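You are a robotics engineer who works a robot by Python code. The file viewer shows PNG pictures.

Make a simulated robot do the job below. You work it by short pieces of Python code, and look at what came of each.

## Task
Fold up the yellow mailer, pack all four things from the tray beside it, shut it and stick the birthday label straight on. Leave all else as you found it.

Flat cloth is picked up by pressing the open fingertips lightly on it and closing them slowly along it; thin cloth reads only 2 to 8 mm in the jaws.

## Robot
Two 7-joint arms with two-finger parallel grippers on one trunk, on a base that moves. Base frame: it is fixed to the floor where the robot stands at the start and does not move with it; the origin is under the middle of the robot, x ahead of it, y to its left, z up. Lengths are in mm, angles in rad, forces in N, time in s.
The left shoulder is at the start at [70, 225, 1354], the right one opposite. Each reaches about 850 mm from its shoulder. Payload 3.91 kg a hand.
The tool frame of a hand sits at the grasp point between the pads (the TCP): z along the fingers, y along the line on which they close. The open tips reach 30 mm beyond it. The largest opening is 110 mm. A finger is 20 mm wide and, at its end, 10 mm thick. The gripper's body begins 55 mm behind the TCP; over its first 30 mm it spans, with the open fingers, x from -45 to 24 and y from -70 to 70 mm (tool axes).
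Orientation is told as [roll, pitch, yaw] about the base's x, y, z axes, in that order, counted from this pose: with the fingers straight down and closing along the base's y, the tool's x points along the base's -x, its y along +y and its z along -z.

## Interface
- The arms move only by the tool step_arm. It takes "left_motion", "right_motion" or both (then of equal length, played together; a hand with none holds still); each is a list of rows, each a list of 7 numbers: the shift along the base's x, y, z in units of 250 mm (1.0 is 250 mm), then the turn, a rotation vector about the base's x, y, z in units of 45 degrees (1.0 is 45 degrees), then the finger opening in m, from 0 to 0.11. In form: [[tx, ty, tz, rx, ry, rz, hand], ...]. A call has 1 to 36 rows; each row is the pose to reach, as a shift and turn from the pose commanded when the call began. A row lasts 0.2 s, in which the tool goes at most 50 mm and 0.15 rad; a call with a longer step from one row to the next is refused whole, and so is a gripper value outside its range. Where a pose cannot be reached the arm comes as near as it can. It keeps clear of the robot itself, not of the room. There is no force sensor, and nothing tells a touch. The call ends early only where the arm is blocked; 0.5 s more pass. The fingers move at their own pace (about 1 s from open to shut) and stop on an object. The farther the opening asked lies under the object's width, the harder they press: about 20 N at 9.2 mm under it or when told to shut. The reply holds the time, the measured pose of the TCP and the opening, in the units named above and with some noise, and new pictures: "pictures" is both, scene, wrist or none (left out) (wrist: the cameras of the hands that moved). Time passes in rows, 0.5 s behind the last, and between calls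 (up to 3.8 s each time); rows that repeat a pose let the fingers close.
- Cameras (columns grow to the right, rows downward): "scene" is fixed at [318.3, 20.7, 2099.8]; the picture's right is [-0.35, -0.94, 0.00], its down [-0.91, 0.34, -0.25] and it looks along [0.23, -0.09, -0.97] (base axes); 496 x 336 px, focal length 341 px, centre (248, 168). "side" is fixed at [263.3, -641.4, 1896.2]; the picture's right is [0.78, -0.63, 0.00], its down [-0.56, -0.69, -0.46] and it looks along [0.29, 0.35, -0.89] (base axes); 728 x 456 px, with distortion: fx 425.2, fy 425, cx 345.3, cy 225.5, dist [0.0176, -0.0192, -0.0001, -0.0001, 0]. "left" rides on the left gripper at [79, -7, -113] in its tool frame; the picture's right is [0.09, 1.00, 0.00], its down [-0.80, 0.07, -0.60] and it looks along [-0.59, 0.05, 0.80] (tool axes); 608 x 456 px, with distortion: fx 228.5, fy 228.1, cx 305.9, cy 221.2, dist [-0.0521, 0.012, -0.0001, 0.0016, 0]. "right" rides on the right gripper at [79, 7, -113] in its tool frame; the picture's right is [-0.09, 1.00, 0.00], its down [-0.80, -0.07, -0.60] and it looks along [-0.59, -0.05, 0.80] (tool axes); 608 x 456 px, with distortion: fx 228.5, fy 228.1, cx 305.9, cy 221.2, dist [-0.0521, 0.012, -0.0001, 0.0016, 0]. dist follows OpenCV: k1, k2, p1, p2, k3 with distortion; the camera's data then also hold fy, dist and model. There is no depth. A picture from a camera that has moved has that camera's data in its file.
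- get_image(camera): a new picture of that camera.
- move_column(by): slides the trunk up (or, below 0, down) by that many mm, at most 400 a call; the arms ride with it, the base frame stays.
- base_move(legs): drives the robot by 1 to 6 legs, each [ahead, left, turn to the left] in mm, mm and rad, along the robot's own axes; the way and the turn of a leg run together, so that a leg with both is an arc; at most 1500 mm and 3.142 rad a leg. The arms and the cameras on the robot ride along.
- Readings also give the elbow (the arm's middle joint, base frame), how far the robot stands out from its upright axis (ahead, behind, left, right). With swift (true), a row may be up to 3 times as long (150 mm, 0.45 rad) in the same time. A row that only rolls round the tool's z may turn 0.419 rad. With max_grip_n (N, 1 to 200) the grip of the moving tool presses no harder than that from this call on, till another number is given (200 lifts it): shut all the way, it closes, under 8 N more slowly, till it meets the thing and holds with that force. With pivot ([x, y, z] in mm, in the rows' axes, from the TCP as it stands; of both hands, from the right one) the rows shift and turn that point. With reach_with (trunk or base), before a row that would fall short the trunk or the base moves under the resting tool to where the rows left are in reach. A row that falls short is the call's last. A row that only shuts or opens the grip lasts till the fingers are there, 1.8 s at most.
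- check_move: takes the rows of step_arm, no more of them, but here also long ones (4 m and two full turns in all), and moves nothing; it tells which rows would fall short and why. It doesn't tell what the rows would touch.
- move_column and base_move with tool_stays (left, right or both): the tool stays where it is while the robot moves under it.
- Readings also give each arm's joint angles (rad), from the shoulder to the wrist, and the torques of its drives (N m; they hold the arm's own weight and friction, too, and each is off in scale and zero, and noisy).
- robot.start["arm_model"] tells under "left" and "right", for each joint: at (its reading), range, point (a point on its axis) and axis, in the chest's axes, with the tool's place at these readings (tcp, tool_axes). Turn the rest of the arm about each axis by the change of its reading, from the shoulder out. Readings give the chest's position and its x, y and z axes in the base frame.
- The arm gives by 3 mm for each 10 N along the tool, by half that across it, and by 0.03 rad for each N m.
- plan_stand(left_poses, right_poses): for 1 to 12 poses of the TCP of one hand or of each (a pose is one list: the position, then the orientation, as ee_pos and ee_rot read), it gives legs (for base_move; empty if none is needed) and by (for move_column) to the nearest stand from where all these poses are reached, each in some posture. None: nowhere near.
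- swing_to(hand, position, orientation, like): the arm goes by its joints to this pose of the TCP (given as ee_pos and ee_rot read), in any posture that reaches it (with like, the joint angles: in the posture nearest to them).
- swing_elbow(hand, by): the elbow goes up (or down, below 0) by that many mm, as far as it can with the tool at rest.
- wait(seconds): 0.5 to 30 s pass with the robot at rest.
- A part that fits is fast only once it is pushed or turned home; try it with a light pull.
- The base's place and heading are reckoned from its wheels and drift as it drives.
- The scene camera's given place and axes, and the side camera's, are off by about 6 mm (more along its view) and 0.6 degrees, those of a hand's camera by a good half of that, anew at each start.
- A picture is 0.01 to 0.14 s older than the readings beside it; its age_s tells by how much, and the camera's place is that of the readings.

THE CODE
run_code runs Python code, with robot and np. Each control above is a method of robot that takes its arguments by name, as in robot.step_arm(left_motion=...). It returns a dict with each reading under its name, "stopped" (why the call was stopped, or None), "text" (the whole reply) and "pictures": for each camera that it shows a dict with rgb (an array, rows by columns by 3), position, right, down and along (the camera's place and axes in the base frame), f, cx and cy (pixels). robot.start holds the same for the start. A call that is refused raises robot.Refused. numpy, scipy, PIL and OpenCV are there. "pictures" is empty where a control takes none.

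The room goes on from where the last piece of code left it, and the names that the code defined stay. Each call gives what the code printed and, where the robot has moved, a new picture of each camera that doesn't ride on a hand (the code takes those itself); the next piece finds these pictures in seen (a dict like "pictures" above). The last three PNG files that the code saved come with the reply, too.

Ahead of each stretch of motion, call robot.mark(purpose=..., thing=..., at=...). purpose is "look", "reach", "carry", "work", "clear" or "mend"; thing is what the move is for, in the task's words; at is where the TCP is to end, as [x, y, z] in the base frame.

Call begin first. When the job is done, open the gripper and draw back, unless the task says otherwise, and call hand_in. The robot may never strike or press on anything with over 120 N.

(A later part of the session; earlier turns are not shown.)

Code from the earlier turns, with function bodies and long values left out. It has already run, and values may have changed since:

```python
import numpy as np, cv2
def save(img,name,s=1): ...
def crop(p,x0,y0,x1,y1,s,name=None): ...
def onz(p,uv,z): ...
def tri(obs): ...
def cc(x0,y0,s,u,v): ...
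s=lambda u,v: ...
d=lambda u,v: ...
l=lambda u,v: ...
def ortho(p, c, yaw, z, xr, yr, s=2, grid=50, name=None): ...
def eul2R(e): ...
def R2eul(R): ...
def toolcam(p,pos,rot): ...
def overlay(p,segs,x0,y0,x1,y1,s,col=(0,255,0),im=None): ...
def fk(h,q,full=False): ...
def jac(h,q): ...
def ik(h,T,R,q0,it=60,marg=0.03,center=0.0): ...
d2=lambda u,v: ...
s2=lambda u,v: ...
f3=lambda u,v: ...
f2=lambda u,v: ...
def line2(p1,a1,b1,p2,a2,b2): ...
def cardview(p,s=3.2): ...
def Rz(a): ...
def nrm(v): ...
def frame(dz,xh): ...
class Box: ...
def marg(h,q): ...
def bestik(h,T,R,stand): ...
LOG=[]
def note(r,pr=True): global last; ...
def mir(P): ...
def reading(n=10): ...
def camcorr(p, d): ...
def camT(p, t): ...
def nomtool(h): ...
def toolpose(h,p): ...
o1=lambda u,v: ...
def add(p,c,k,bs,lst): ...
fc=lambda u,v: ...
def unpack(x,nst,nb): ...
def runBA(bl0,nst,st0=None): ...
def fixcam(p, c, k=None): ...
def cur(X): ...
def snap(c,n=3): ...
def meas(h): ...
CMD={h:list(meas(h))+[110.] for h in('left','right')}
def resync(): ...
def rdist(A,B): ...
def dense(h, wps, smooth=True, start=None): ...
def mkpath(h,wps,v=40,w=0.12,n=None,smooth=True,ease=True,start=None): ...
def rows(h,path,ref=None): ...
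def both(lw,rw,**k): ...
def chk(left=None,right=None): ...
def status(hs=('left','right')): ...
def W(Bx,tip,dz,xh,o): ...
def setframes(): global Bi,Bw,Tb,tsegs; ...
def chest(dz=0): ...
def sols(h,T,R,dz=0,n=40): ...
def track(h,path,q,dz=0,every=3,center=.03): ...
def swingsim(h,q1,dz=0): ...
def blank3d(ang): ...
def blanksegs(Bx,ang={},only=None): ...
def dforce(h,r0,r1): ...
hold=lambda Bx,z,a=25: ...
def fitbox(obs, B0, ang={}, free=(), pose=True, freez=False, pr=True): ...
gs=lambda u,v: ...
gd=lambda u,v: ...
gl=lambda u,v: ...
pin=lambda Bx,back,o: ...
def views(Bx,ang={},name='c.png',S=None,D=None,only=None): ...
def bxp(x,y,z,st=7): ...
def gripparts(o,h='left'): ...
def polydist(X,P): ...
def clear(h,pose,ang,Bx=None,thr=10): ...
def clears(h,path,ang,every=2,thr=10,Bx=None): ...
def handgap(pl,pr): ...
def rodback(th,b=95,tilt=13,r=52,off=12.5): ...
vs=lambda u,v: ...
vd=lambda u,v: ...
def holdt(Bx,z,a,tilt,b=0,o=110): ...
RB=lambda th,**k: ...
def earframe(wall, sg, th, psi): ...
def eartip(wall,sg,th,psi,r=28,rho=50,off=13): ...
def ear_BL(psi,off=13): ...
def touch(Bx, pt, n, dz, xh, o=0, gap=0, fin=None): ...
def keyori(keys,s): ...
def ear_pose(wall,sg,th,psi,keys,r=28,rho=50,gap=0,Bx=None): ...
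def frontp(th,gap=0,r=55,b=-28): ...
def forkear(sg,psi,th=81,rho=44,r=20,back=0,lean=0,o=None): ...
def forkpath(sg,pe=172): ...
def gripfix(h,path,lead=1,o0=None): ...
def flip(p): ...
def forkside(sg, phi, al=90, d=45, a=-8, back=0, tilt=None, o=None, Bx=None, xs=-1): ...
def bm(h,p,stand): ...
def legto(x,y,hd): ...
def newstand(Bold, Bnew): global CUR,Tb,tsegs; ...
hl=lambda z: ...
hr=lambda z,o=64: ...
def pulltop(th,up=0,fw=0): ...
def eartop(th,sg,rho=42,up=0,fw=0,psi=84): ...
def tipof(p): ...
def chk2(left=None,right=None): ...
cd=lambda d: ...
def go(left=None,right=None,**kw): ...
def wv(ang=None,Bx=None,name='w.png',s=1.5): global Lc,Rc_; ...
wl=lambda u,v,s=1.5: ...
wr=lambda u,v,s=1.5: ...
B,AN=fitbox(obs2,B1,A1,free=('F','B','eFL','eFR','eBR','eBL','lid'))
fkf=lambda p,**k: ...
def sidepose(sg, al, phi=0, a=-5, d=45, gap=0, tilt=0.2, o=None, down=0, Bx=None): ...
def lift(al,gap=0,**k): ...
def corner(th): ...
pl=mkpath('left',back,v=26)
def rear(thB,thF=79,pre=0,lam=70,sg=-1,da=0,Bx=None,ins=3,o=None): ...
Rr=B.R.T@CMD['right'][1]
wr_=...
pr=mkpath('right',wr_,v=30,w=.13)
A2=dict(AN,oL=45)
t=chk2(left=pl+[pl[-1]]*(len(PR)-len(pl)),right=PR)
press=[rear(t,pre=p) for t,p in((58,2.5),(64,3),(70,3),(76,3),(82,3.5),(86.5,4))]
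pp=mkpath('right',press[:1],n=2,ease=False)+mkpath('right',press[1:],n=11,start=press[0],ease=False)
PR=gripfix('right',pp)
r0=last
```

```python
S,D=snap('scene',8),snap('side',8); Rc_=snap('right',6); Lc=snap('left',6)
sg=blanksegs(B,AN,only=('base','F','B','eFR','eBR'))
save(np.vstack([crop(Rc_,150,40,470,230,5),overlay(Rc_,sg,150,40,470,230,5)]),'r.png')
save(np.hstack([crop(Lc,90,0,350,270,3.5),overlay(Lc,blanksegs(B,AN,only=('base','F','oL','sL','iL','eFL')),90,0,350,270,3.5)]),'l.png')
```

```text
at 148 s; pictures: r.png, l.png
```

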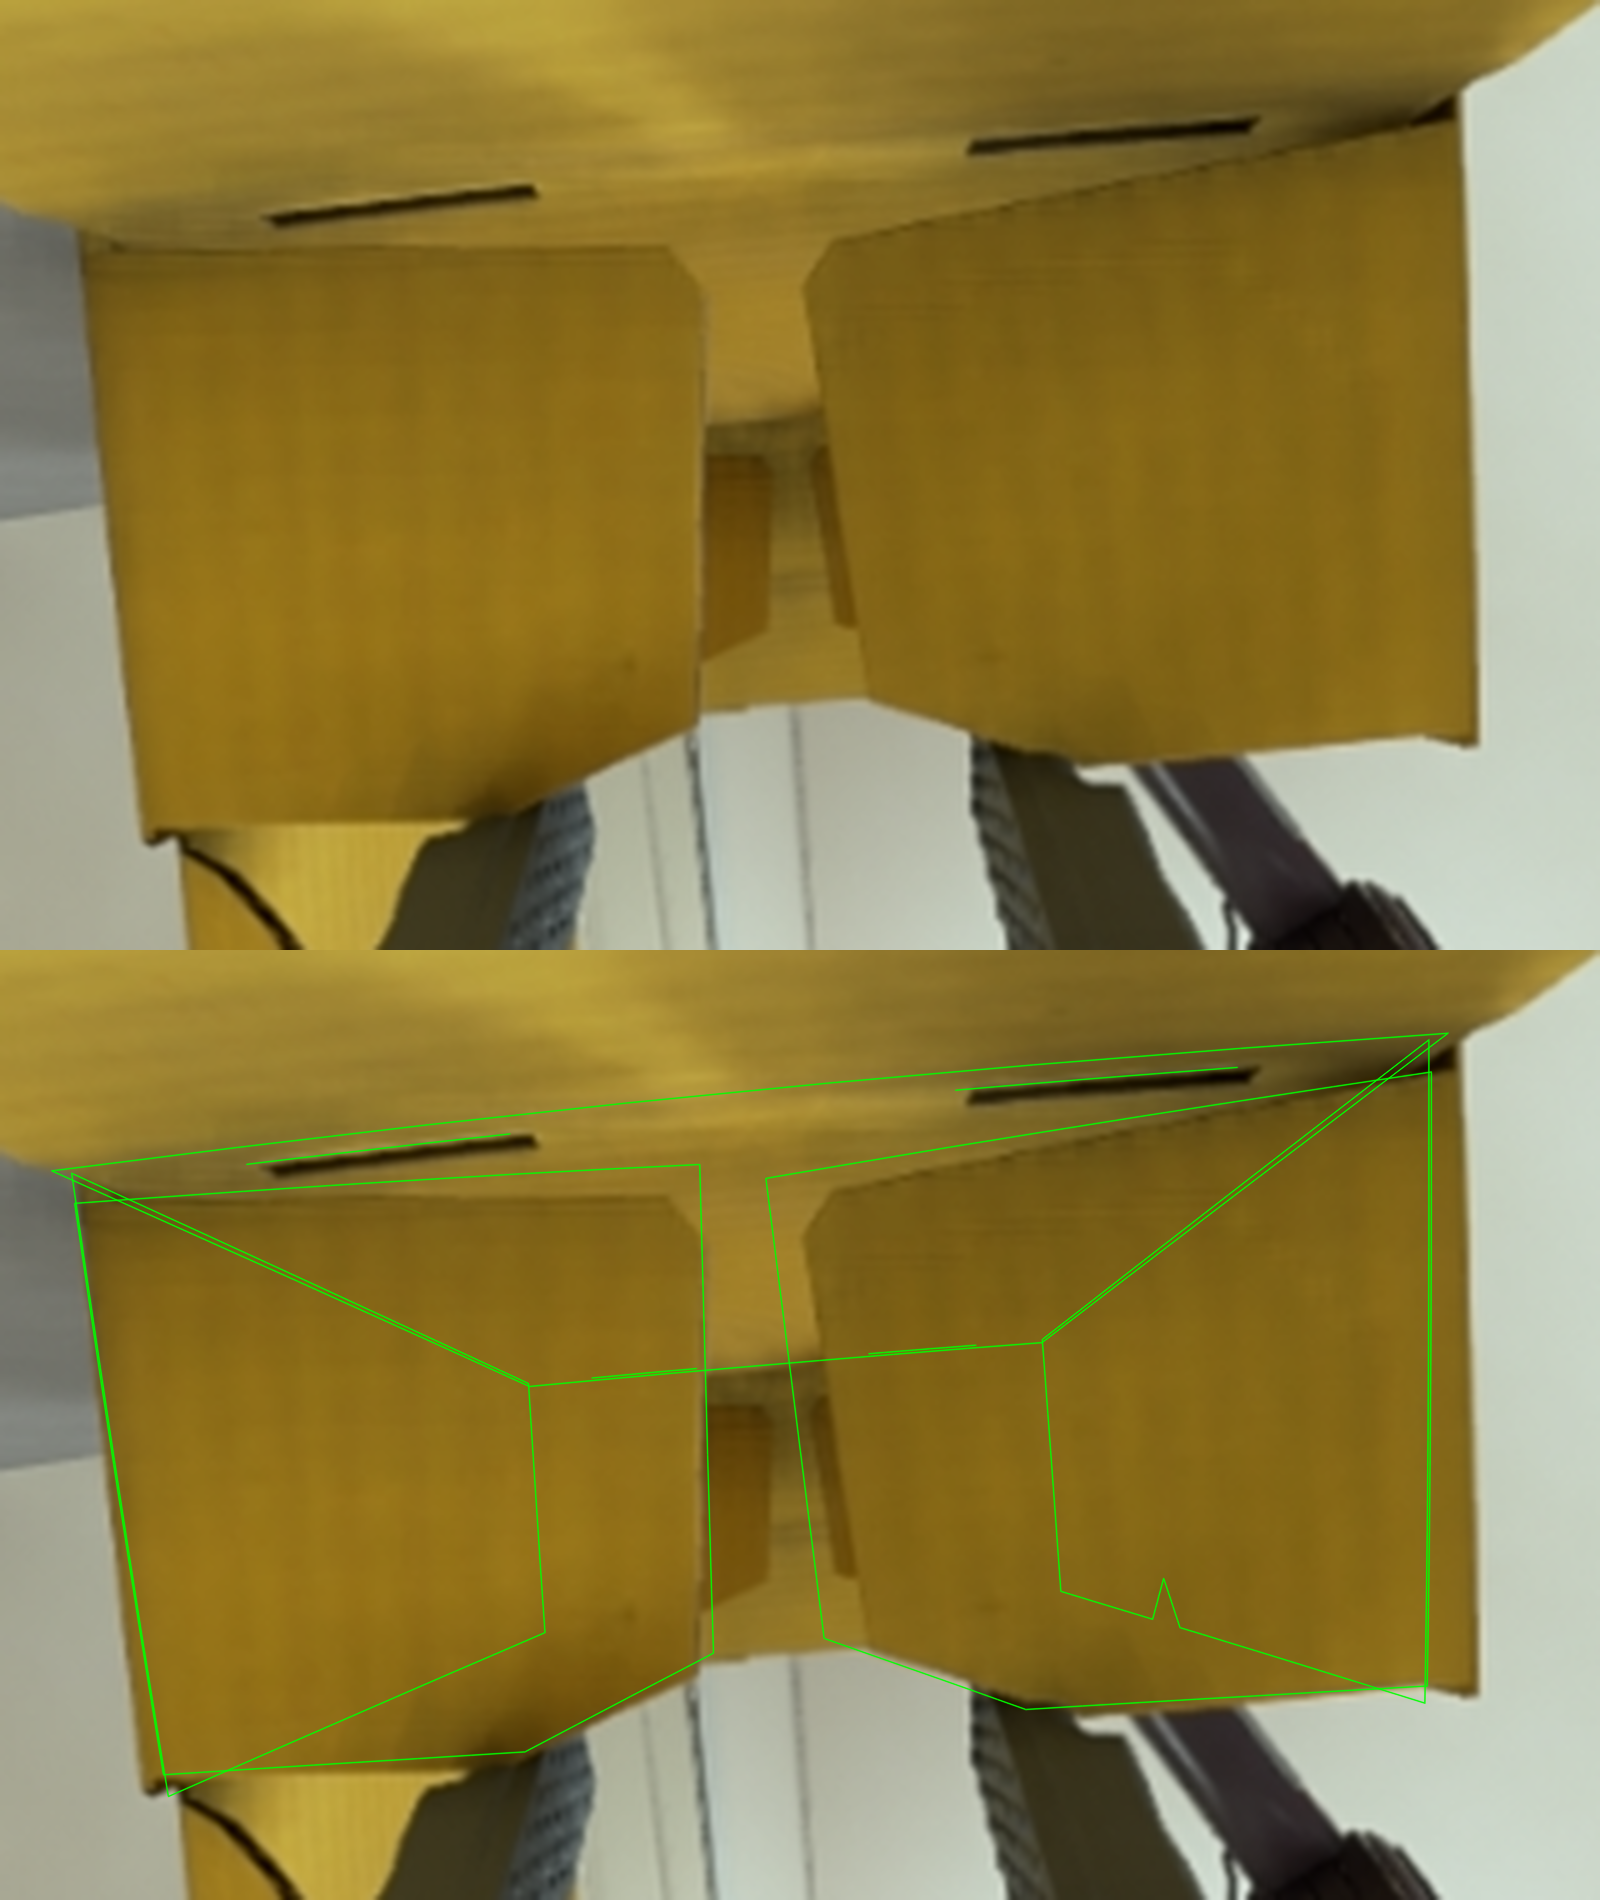

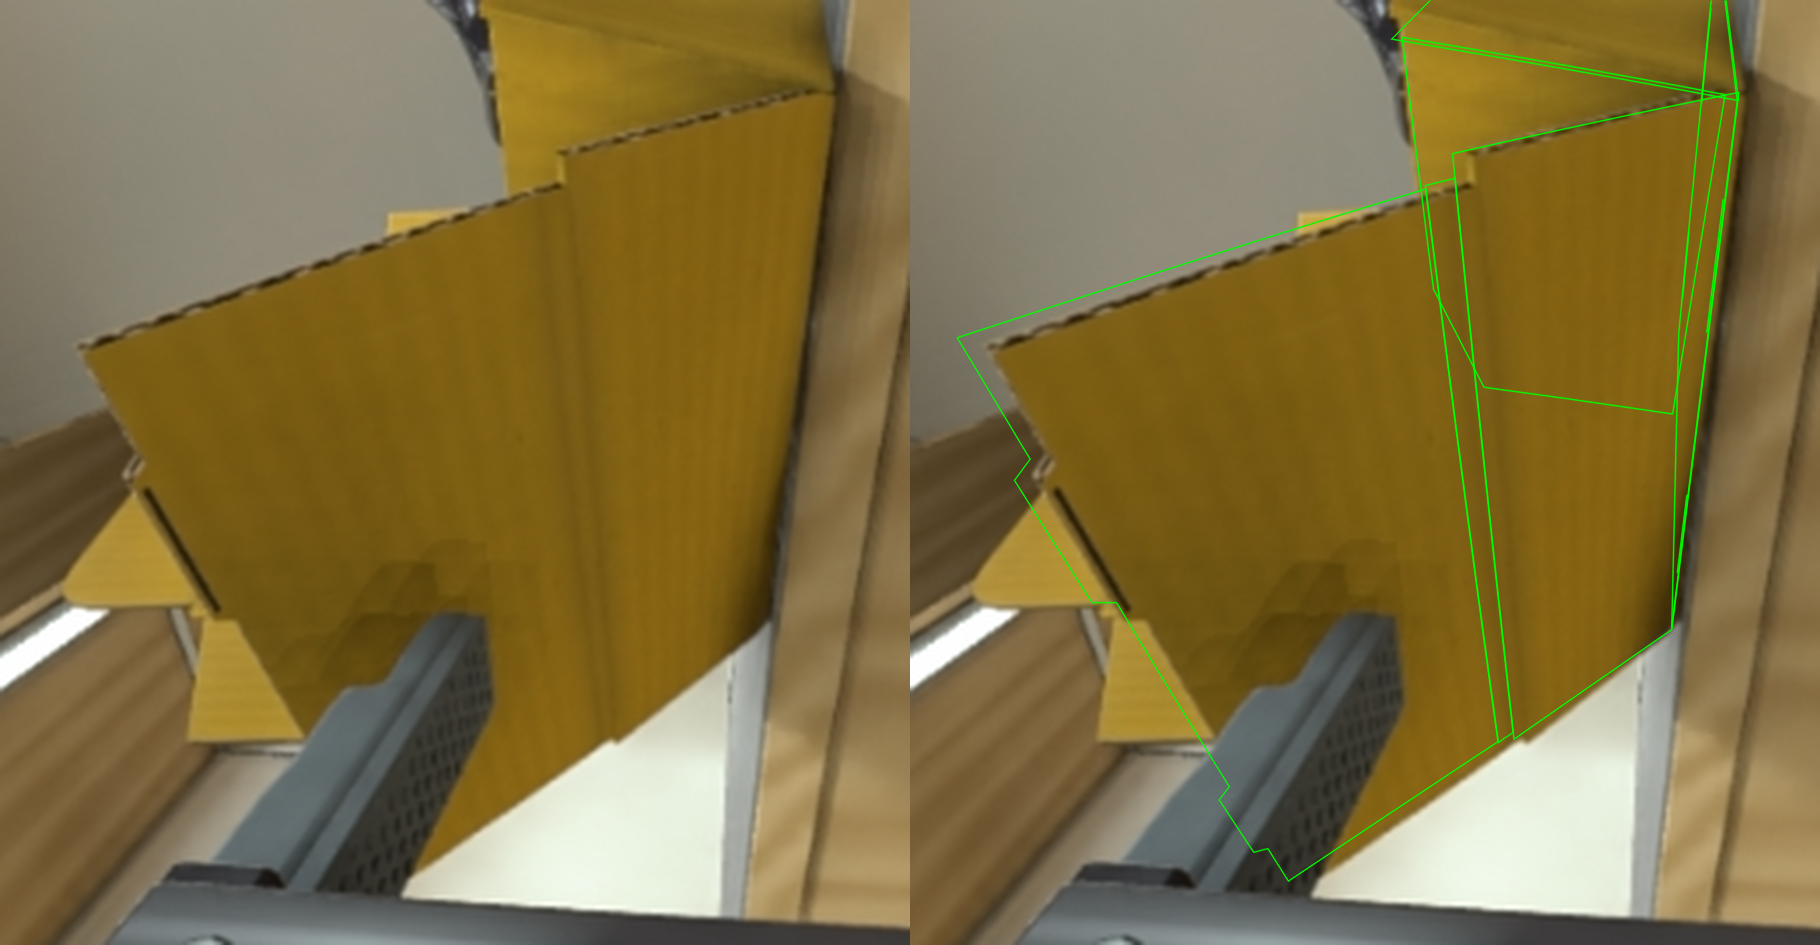

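```python
rr=lambda u,v:cc(150,40,5,u,v); ll=lambda u,v:cc(90,0,3.5,u,v)
ob=[(Rc_,'base',(56,-106.3),rr(268,221)),(Rc_,'base',(25,-106.3),rr(535,191)),(Rc_,'base',(-25,-106.3),rr(970,149)),(Rc_,'base',(-56,-106.3),rr(1255,125)),
(Rc_,'F',(-148.5,-109,-2.2),rr(1478,745)),(Rc_,'B',(149.3,-109,-2.2),rr(146,843)),(Rc_,'F',((-76,-109,-2.2),(-148,-109,-2.2)),rr(1462,150)),(Rc_,'B',((76,-109,-2.2),(148,-109,-2.2)),rr(81,260)),
(Rc_,'eFR',(-131.5,-182,-1),rr(868,697)),(Rc_,'eBR',(131.5,-182,-1),rr(697,722)),(Rc_,'eFR',((-79,-109,-1),(-79,-182,-1)),rr(835,241)),(Rc_,'eBR',((79,-109,-1),(79,-182,-1)),rr(665,247)),(Rc_,'eFR',((-79,-109,-1),(-79,-182,-1)),rr(1400,125)),
(Rc_,'eFR',((-79,-182,-1),(-131,-182,-1)),rr(805,290)),(Rc_,'eBR',((79,-182,-1),(131,-182,-1)),rr(705,300)),
(Rc_,'eBL',(131.5,182),rr(768,628)),(Rc_,'eFL',(-131.5,182),rr(836,624))]
Bf,Af=fitbox(ob,B,AN,free=('F','B','eFR','eBR'),freez=True)
print(B.l(Bf.c))
ob=[(Lc,'iL',(-71,263.3,-2.2),ll(88,352)),(Lc,'oL',(-77.5,185.5,-2.2),ll(566,158)),(Lc,'oL',(77.5,185.5,-2.2),ll(618,742)),(Lc,'oL',(-77.5,112,-2.2),ll(833,93)),(Lc,'oL',(77.5,112,-2.2),ll(770,620)),(Lc,'F',(-148.5,109,-2.2),ll(483,12)),(Lc,'wL',(270,167),ll(62,595))]
Bl,Al=fitbox(ob,B,dict(Af),free=('oL','F','lid'),freez=True); print(B.l(Bl.c))
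ob=[(S,'tuck',(366,70),vs(240,293)),(S,'wL',(270,167),vs(192,341))]
for th in (83,85): fitbox(ob,B,dict(Af,B=th),free=('lid',),pose=False)
```

```text
c [568.9 470.2 802.9] yaw -19.63 in Tb [  79.7 -105.6    2.4] -16.42 {'B': 83.4, 'eBL': 84.4, 'F': 84.1, 'eFL': 89.0, 'eFR': 90.9, 'eBR': 83.0, 'lid': 0.6, 'wR': 63.7, 'oL': 42.0} res [0.7 0.7 0.8 0.7 0.3 0.2 0.1 0.4 2.6 3.4 0.3 0.5 1.1 1.7 0.8 0.9 0.5]
[-2.2  1.8  0.1]
c [569.8 465.1 803.1] yaw -19.45 in Tb [  80.9 -110.7    2.6] -16.24 {'B': 83.4, 'eBL': 84.4, 'F': 85.2, 'eFL': 89.0, 'eFR': 90.9, 'eBR': 83.0, 'lid': 32.5, 'wR': 63.7, 'oL': 39.2} res [ 0.2  0.4  0.6  0.5  2.1  0.5 12.4]
[ 0.4 -2.8  0.3]
c [570.4 467.8 802.8] yaw -19.60 in Tb [  81.3 -107.9    2.3] -16.39 {'B': 83.0, 'eBL': 84.4, 'F': 84.1, 'eFL': 89.0, 'eFR': 90.9, 'eBR': 83.0, 'lid': 0.1, 'wR': 63.7, 'oL': 42.0} res [4.4 0.3]
c [570.4 467.8 802.8] yaw -19.60 in Tb [  81.3 -107.9    2.3] -16.39 {'B': 85.0, 'eBL': 84.4, 'F': 84.1, 'eFL': 89.0, 'eFR': 90.9, 'eBR': 83.0, 'lid': -2.7, 'wR': 63.7, 'oL': 42.0} res [4.5 0.3]
at 148 s; pictures: none, as the robot has not moved
```

```python
AN.update(B=83.4,F=84.1,eFR=91,eBR=84,lid=-.4,oL=40)
T,R,o=CMD['right']
ra=[(T+B.R@np.array([-.3,0,-1.0])*k,R,oo) for k,oo in((1,o-3.4),(2,o-6.8),(3,o-10.2))]
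def rollL(ph,**k): return sidepose(1,90,ph,a=-8,down=np.interp(ph,[0,60],[-2,2]),**k)
Bsh=Box(B.w((0,-1.5,0))[:2],B.yaw,B.c[2])
upL=[sidepose(1,al,a=-8,o=96,tilt=np.interp(al,[36,90],[.32,.2]),Bx=Bsh,down=-2) for al in (46,58,70,80)]+[rollL(0,Bx=Bsh)]+[rollL(ph,Bx=Bsh) for ph in (15,30,45,60)]
pl=mkpath('left',upL,v=18,w=.075)
PL=gripfix('left',pl); print(len(PL),[round(p[2]) for p in PL])
rest=mkpath('left',[rollL(ph,Bx=Bsh) for ph in range(75,181,15)],v=14,w=.07,start=pl[-1])
print(chk2(left=pl+rest))
t=chk2(left=PL,right=ra+[ra[-1]]*(len(PL)-3)); print(t)
if t.startswith('every'):
    robot.mark(purpose='work',thing='yellow mailer: left side wall',at=[float(x) for x in PL[-1][0]])
    go(left=PL,right=ra)
    AN.update(B=87.5,F=88,oL=90,iL=60,eBL=90)
    S,D=views(B,AN); wv(AN)
```

```text
16 [96, 96, 96, 96, 96, 96, 96, 96, 96, 96, 96, 91, 91, 91, 85, 85]
every row is in reach
every row is in reach
t 151.7 chest z 1301.2
left tip(B) [-7.  92.6 60.8] err [ 1.   0.7 -2.5] rot err 0.004 open 99.5 q [1.281, 0.836, -2.157, 1.602, -0.033, 0.578, 2.313] tau [18.05, 0.82, 6.74, 1.77, 1.16, 0.17, 0.04] elbow [-259.4  425.4  427.4]
right tip(B) [  0.5 -86.   69.1] err [ 1.3 -1.1  4.4] rot err 0.005 open 45.4 q [0.899, 1.19, -1.909, 1.761, 0.154, 0.576, 0.763] tau [5.63, 5.64, 1.75, 2.0, -0.4, -0.53, 0.11] elbow [-118.4 -503.8  414.1]
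at 152 s; pictures: scene, side, c.png, w.png
```

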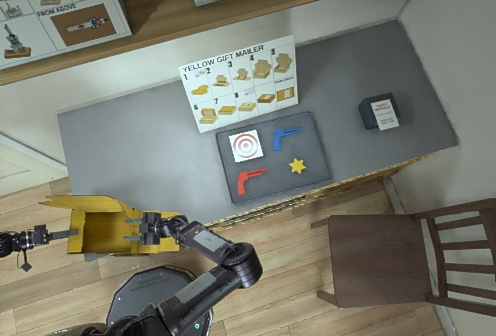

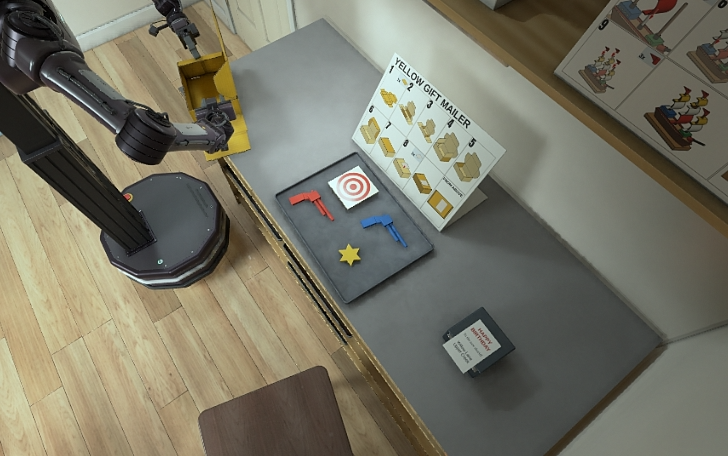

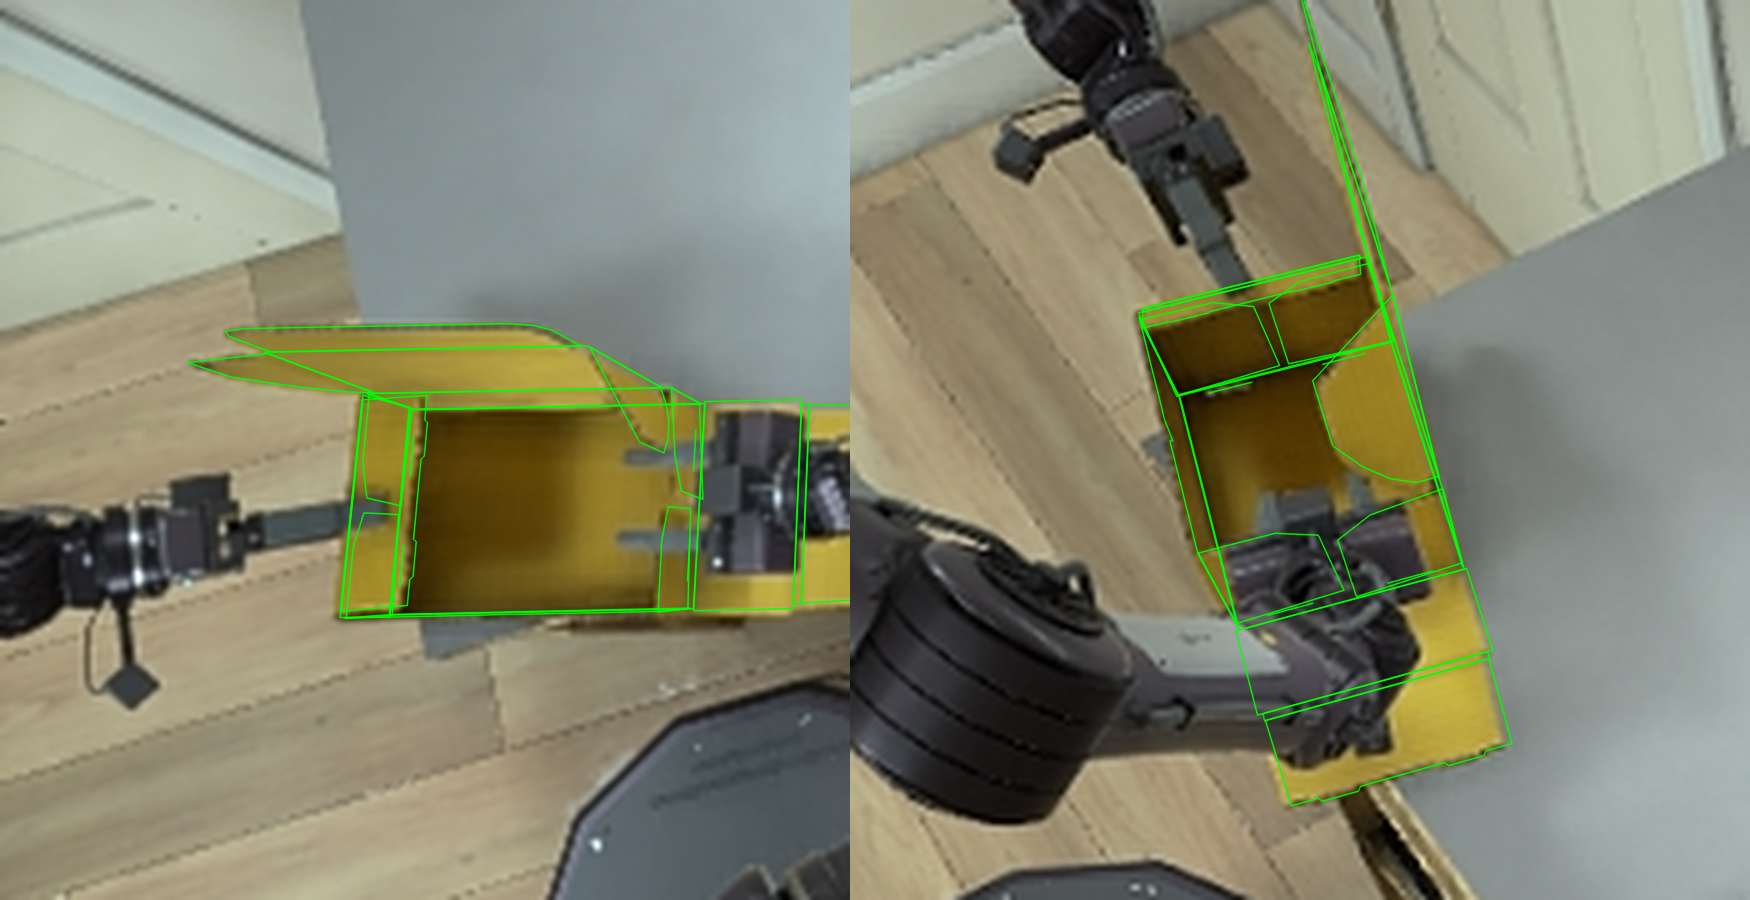

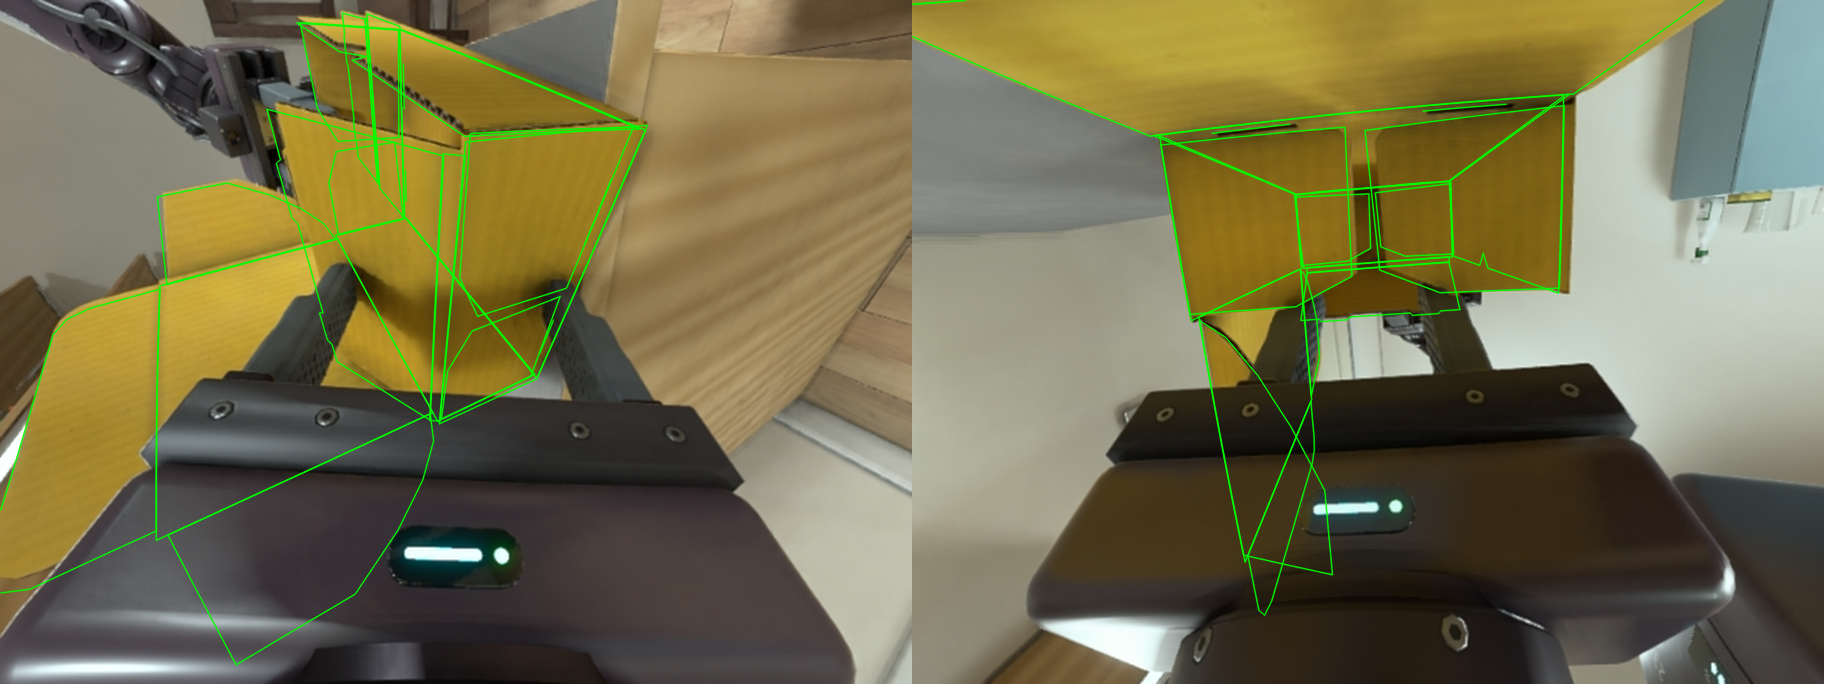

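```python
r=robot.get_image(camera='left'); print(r['text'][:600]); print(LOG[-1]['text'])
print([p[2] for p in PL])
```

```text
taken
t: 151.7
left_ee_pos: [597.4, 584.8, 877.5]
left_ee_rot: [-1.056, -0.092, -0.169]
left_opening: 99.5
left_joint angles: [1.281, 0.836, -2.157, 1.602, -0.033, 0.578, 2.313]
left_joint torques: [18.05, 0.82, 6.74, 1.77, 1.16, 0.17, 0.04]
left_elbow: [468.7, 955.6, 1230.2]
right_ee_pos: [533.4, 359.4, 881.1]
right_ee_rot: [-0.014, -1.221, 1.241]
right_opening: 45.4
right_joint angles: [0.899, 1.19, -1.909, 1.761, 0.154, 0.576, 0.763]
right_joint torques: [5.63, 5.64, 1.75, 2.0, -0.4, -0.53, 0.11]
right_elbow: [289.8, 32.9, 1216.9]
left joints allow a turn about the tool's z of: [5.585, -1.396]
right joints allow a turn about the tool's z of: [2.443, -4.014]
trunk travel left (down, up): [-798.0, 142.0]
robot x, y, heading: [163.4, 541.9, -0.082]
stands out: [488.0, 265.0, 516.0, 567.0]
chest position: [168.5, 542.3, 1301.2]
chest axes: [[0.9967, -0.0815, -0.0028], [0.0815, 0.9967, -0.0002], [0.0028, 0.0, 1.0]]
[96.0, 96.0, 96.0, 96.0, 96.0, 96.0, 96.0, 96.0, 96.0, 96.0, 96.0, 91.14720149323988, 91.14720149323988, 91.14720149323988, 85.04228634059949, 85.04228634059949]
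at 152 s; pictures: none, as the robot has not moved
```

```python
def fingersegs(h,o,pose=None):
    T,R=pose or meas(h); out=[]
    for s in(1,-1):
        q=np.array([(-10,o/2,30),(10,o/2,30),(10,o/2+10,30),(-10,o/2+10,30),(-10,o/2,30)])*[1,s,1]; out.append(T+q@R.T)
        for x,y in((10,0),(-10,0)): out.append(T+(np.array([(x,o/2+y,30),(x,o/2+y,-20)])*[1,s,1])@R.T)
    return out
Lc=snap('left',6)
im=overlay(Lc,fingersegs('left',99.5),130,60,470,290,4.5); im=overlay(Lc,fingersegs('left',85),130,60,470,290,4.5,col=(255,0,0),im=im)
save(im,'l.png')
for k in (-4,-3,-2,-1): print(LOG[k]['t'],LOG[k]['left_opening'],LOG[k]['left_joint torques'])
```

```text
139.4 96.0 [19.74, 3.55, 5.33, 1.64, 1.13, 0.2, 0.01]
144.9 96.0 [17.69, 7.24, 3.56, 0.88, 0.87, 0.22, -0.01]
147.9 96.0 [17.53, 6.73, 3.18, 0.44, 0.76, 0.26, 0.03]
151.7 99.5 [18.05, 0.82, 6.74, 1.77, 1.16, 0.17, 0.04]
at 152 s; pictures: l.png
```

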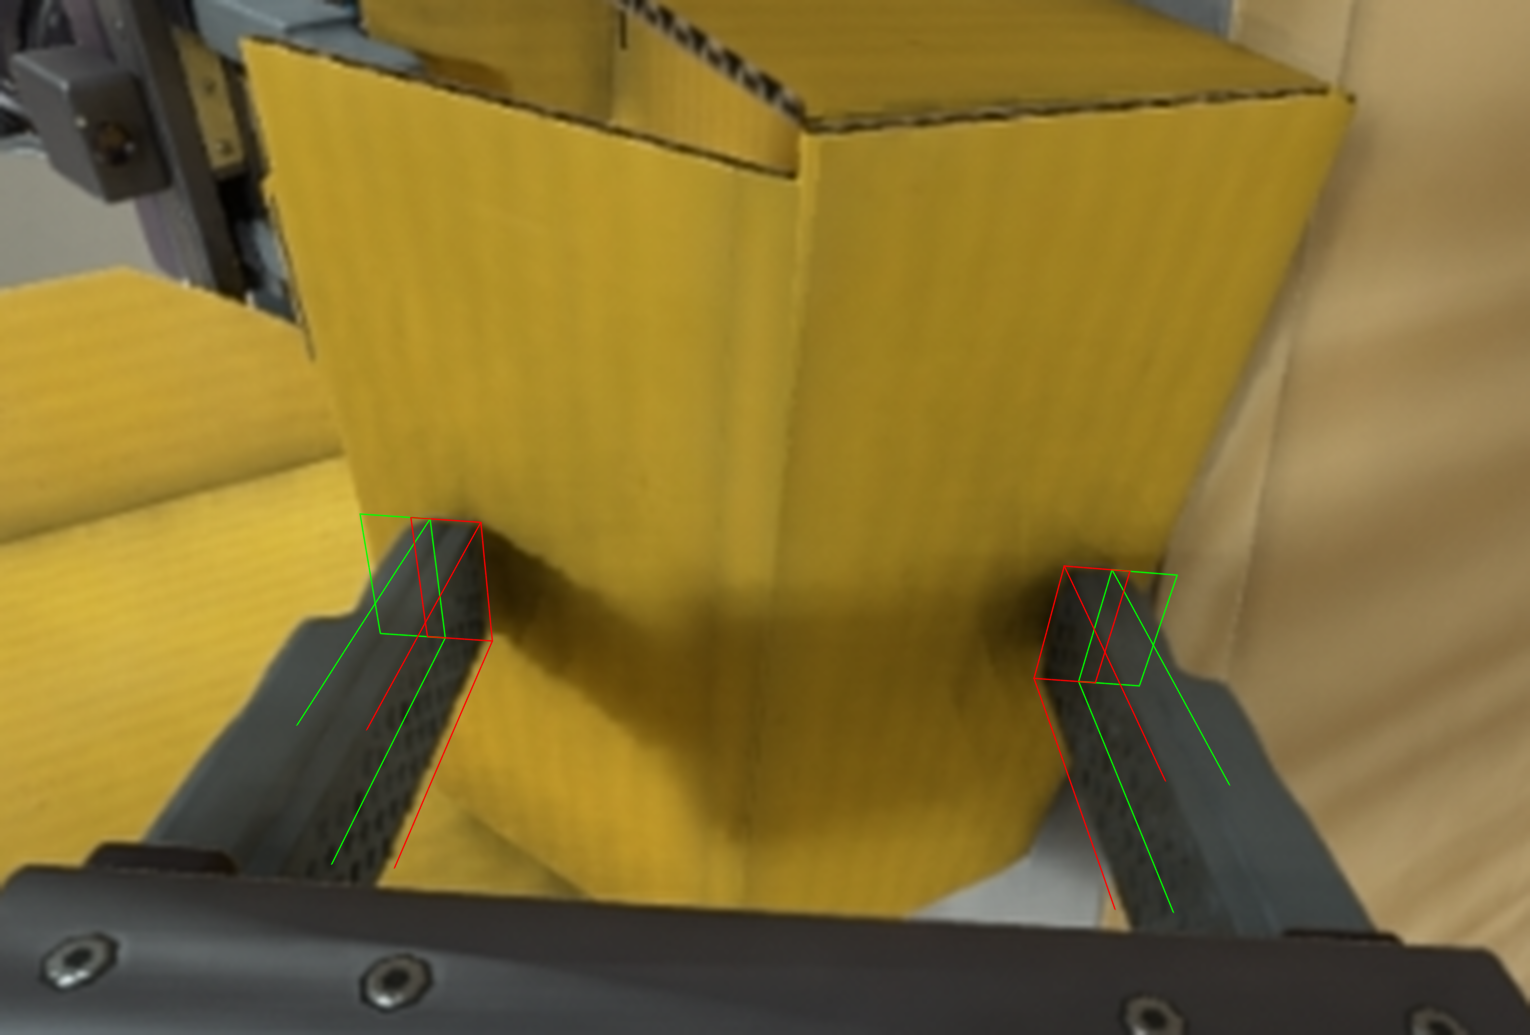

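```python
Bsh=Box(B.w((0,-1.0,0))[:2],B.yaw,B.c[2])
rl=[rollL(ph,Bx=Bsh) for ph in range(75,181,15)]
rl[-1]=(rl[-1][0],rl[-1][1],8.)
pl=mkpath('left',rl,v=14,w=.07)
PL=gripfix('left',pl); 
PL=[(p[0],p[1],p[2] if p[2]>10 else 0.) for p in PL]; PL+= [PL[-1]]*2
print(len(PL),[round(p[2],1) for p in PL],tipof(PL[-1]))
t=chk2(left=PL); print(t)
if t.startswith('every'):
    r0=last
    robot.mark(purpose='work',thing='yellow mailer: left side wall, tabs into their slots',at=[float(x) for x in PL[-1][0]])
    go(left=PL); status(('right',)); print(dforce('right',r0,last))
    AN.update(iL=180)
    S,D=views(B,AN); wv(None)
```

```text
20 [80.3, 80.3, 74.4, 70.9, 67.0, 62.6, 57.9, 52.9, 47.7, 42.3, 37.0, 31.8, 26.8, 21.9, 17.2, 12.6, 0.0, 0.0, 0.0, 0.0] [ -8.  108.   27.4]
every row is in reach
t 156.2 chest z 1299.5
left tip(B) [ -5.5 100.8  31.9] err [ 2.5 -6.5  4.5] rot err 0.025 open 22.5 q [1.485, 0.415, -2.08, 1.78, -0.927, -0.346, 2.616] tau [16.88, 4.03, 0.28, -1.34, -2.11, -1.2, -0.25] elbow [-153.3  343.4  459.7]
t 156.2 chest z 1299.5
right tip(B) [  0.4 -88.   67.5] err [ 1.2 -3.2  2.7] rot err 0.006 open 45.5 q [0.902, 1.19, -1.909, 1.766, 0.15, 0.572, 0.764] tau [5.73, 4.89, 2.25, 1.81, -0.16, -0.6, 0.1] elbow [-115.7 -502.5  411.5]
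[ 1.   1.4 -0.3]
at 156 s; pictures: scene, side, c.png, w.png
```

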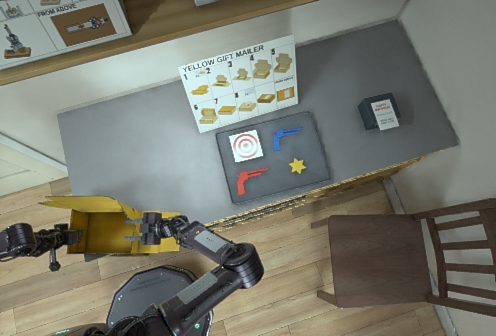

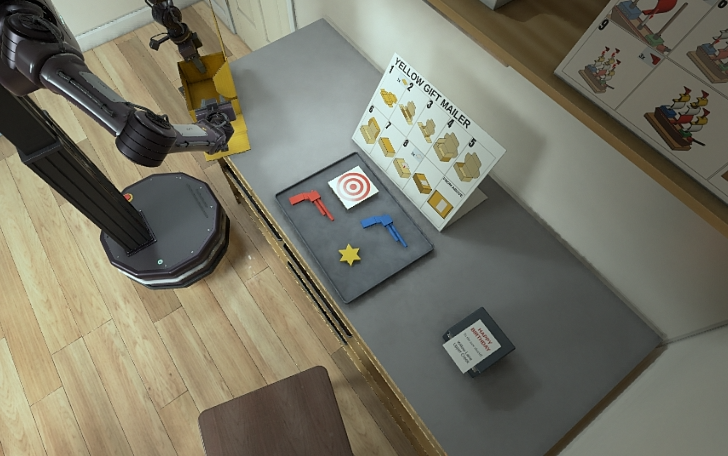

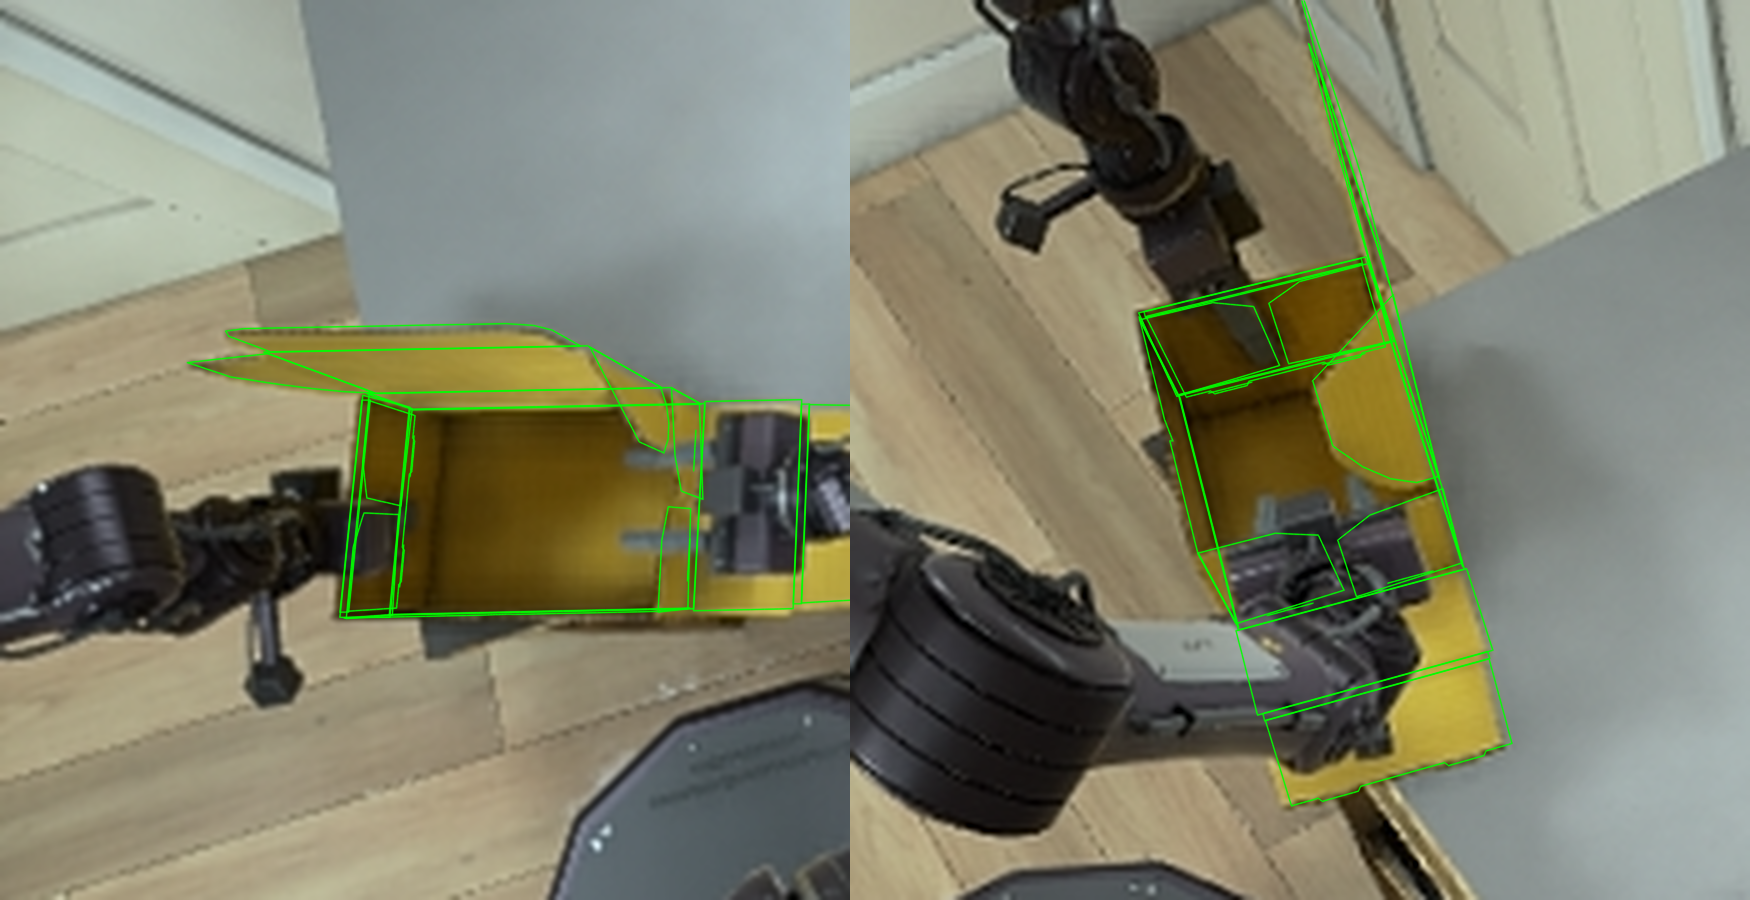

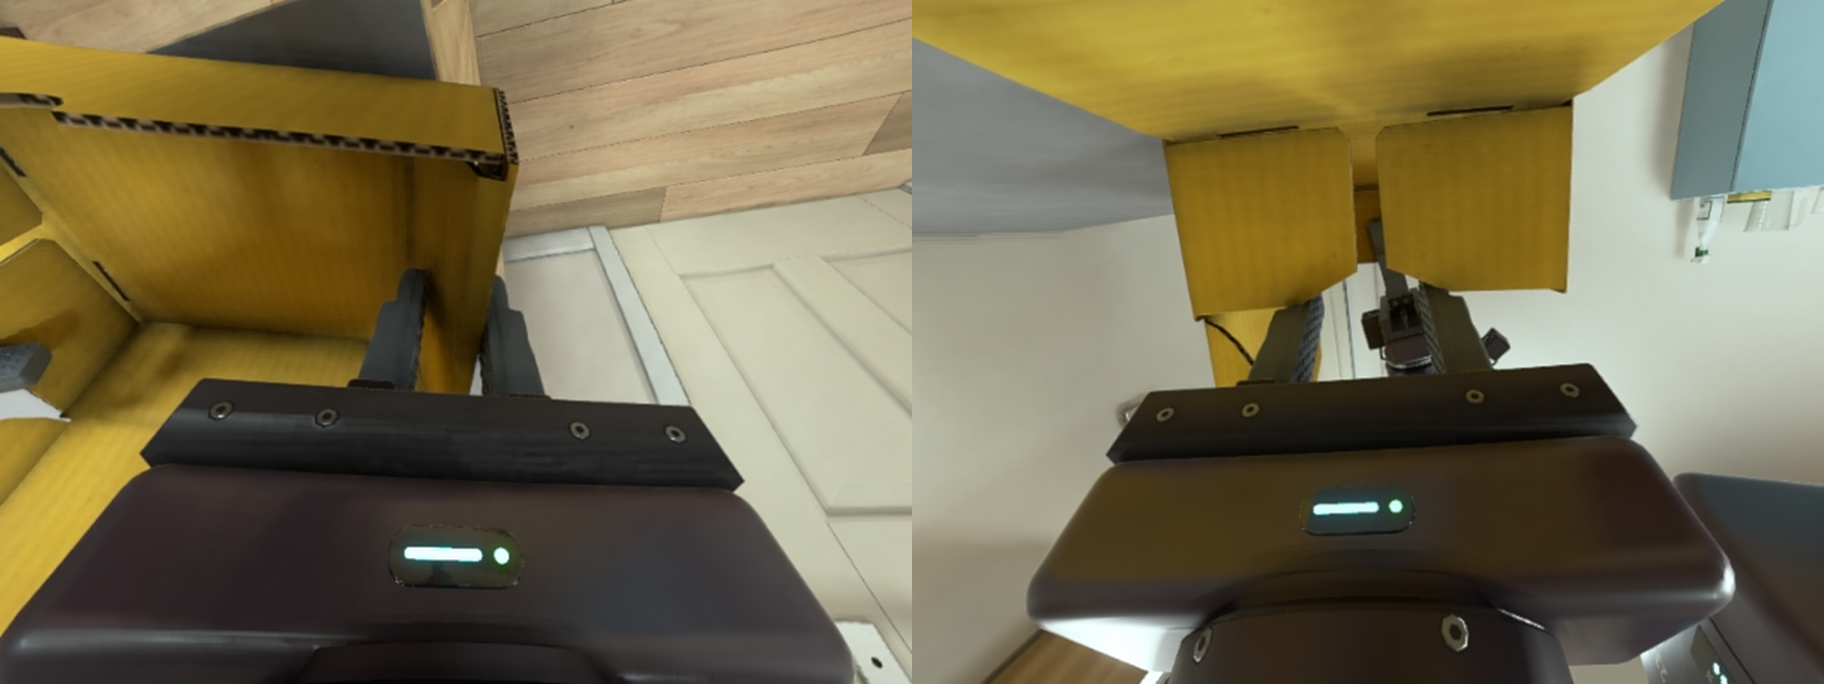

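```python
Lc=snap('left',8); Rc_=snap('right',8); S,D=snap('scene',8),snap('side',8)
def boost(im,g=.7): return (255*(im/255.)**g).astype(np.uint8)
a=boost(crop(Lc,240,40,360,280,5)); b=boost(overlay(Lc,blanksegs(B,dict(AN,iL=163,sL=90),only=('base','iL','sL','oL','F')),240,40,360,280,5))
c=boost(crop(Rc_,270,100,340,200,10)); c=np.vstack([c,np.zeros((200,700,3),np.uint8)])
save(np.hstack([a,b,c]),'l.png')
save(np.hstack([boost(crop(S,60,200,110,260,14)),boost(crop(D,170,40,230,100,14))]),'c.png')
print(dforce('left',LOG[-2],last))
```

```text
[-0.2 13.4 -6.7]
at 156 s; pictures: l.png, c.png
```

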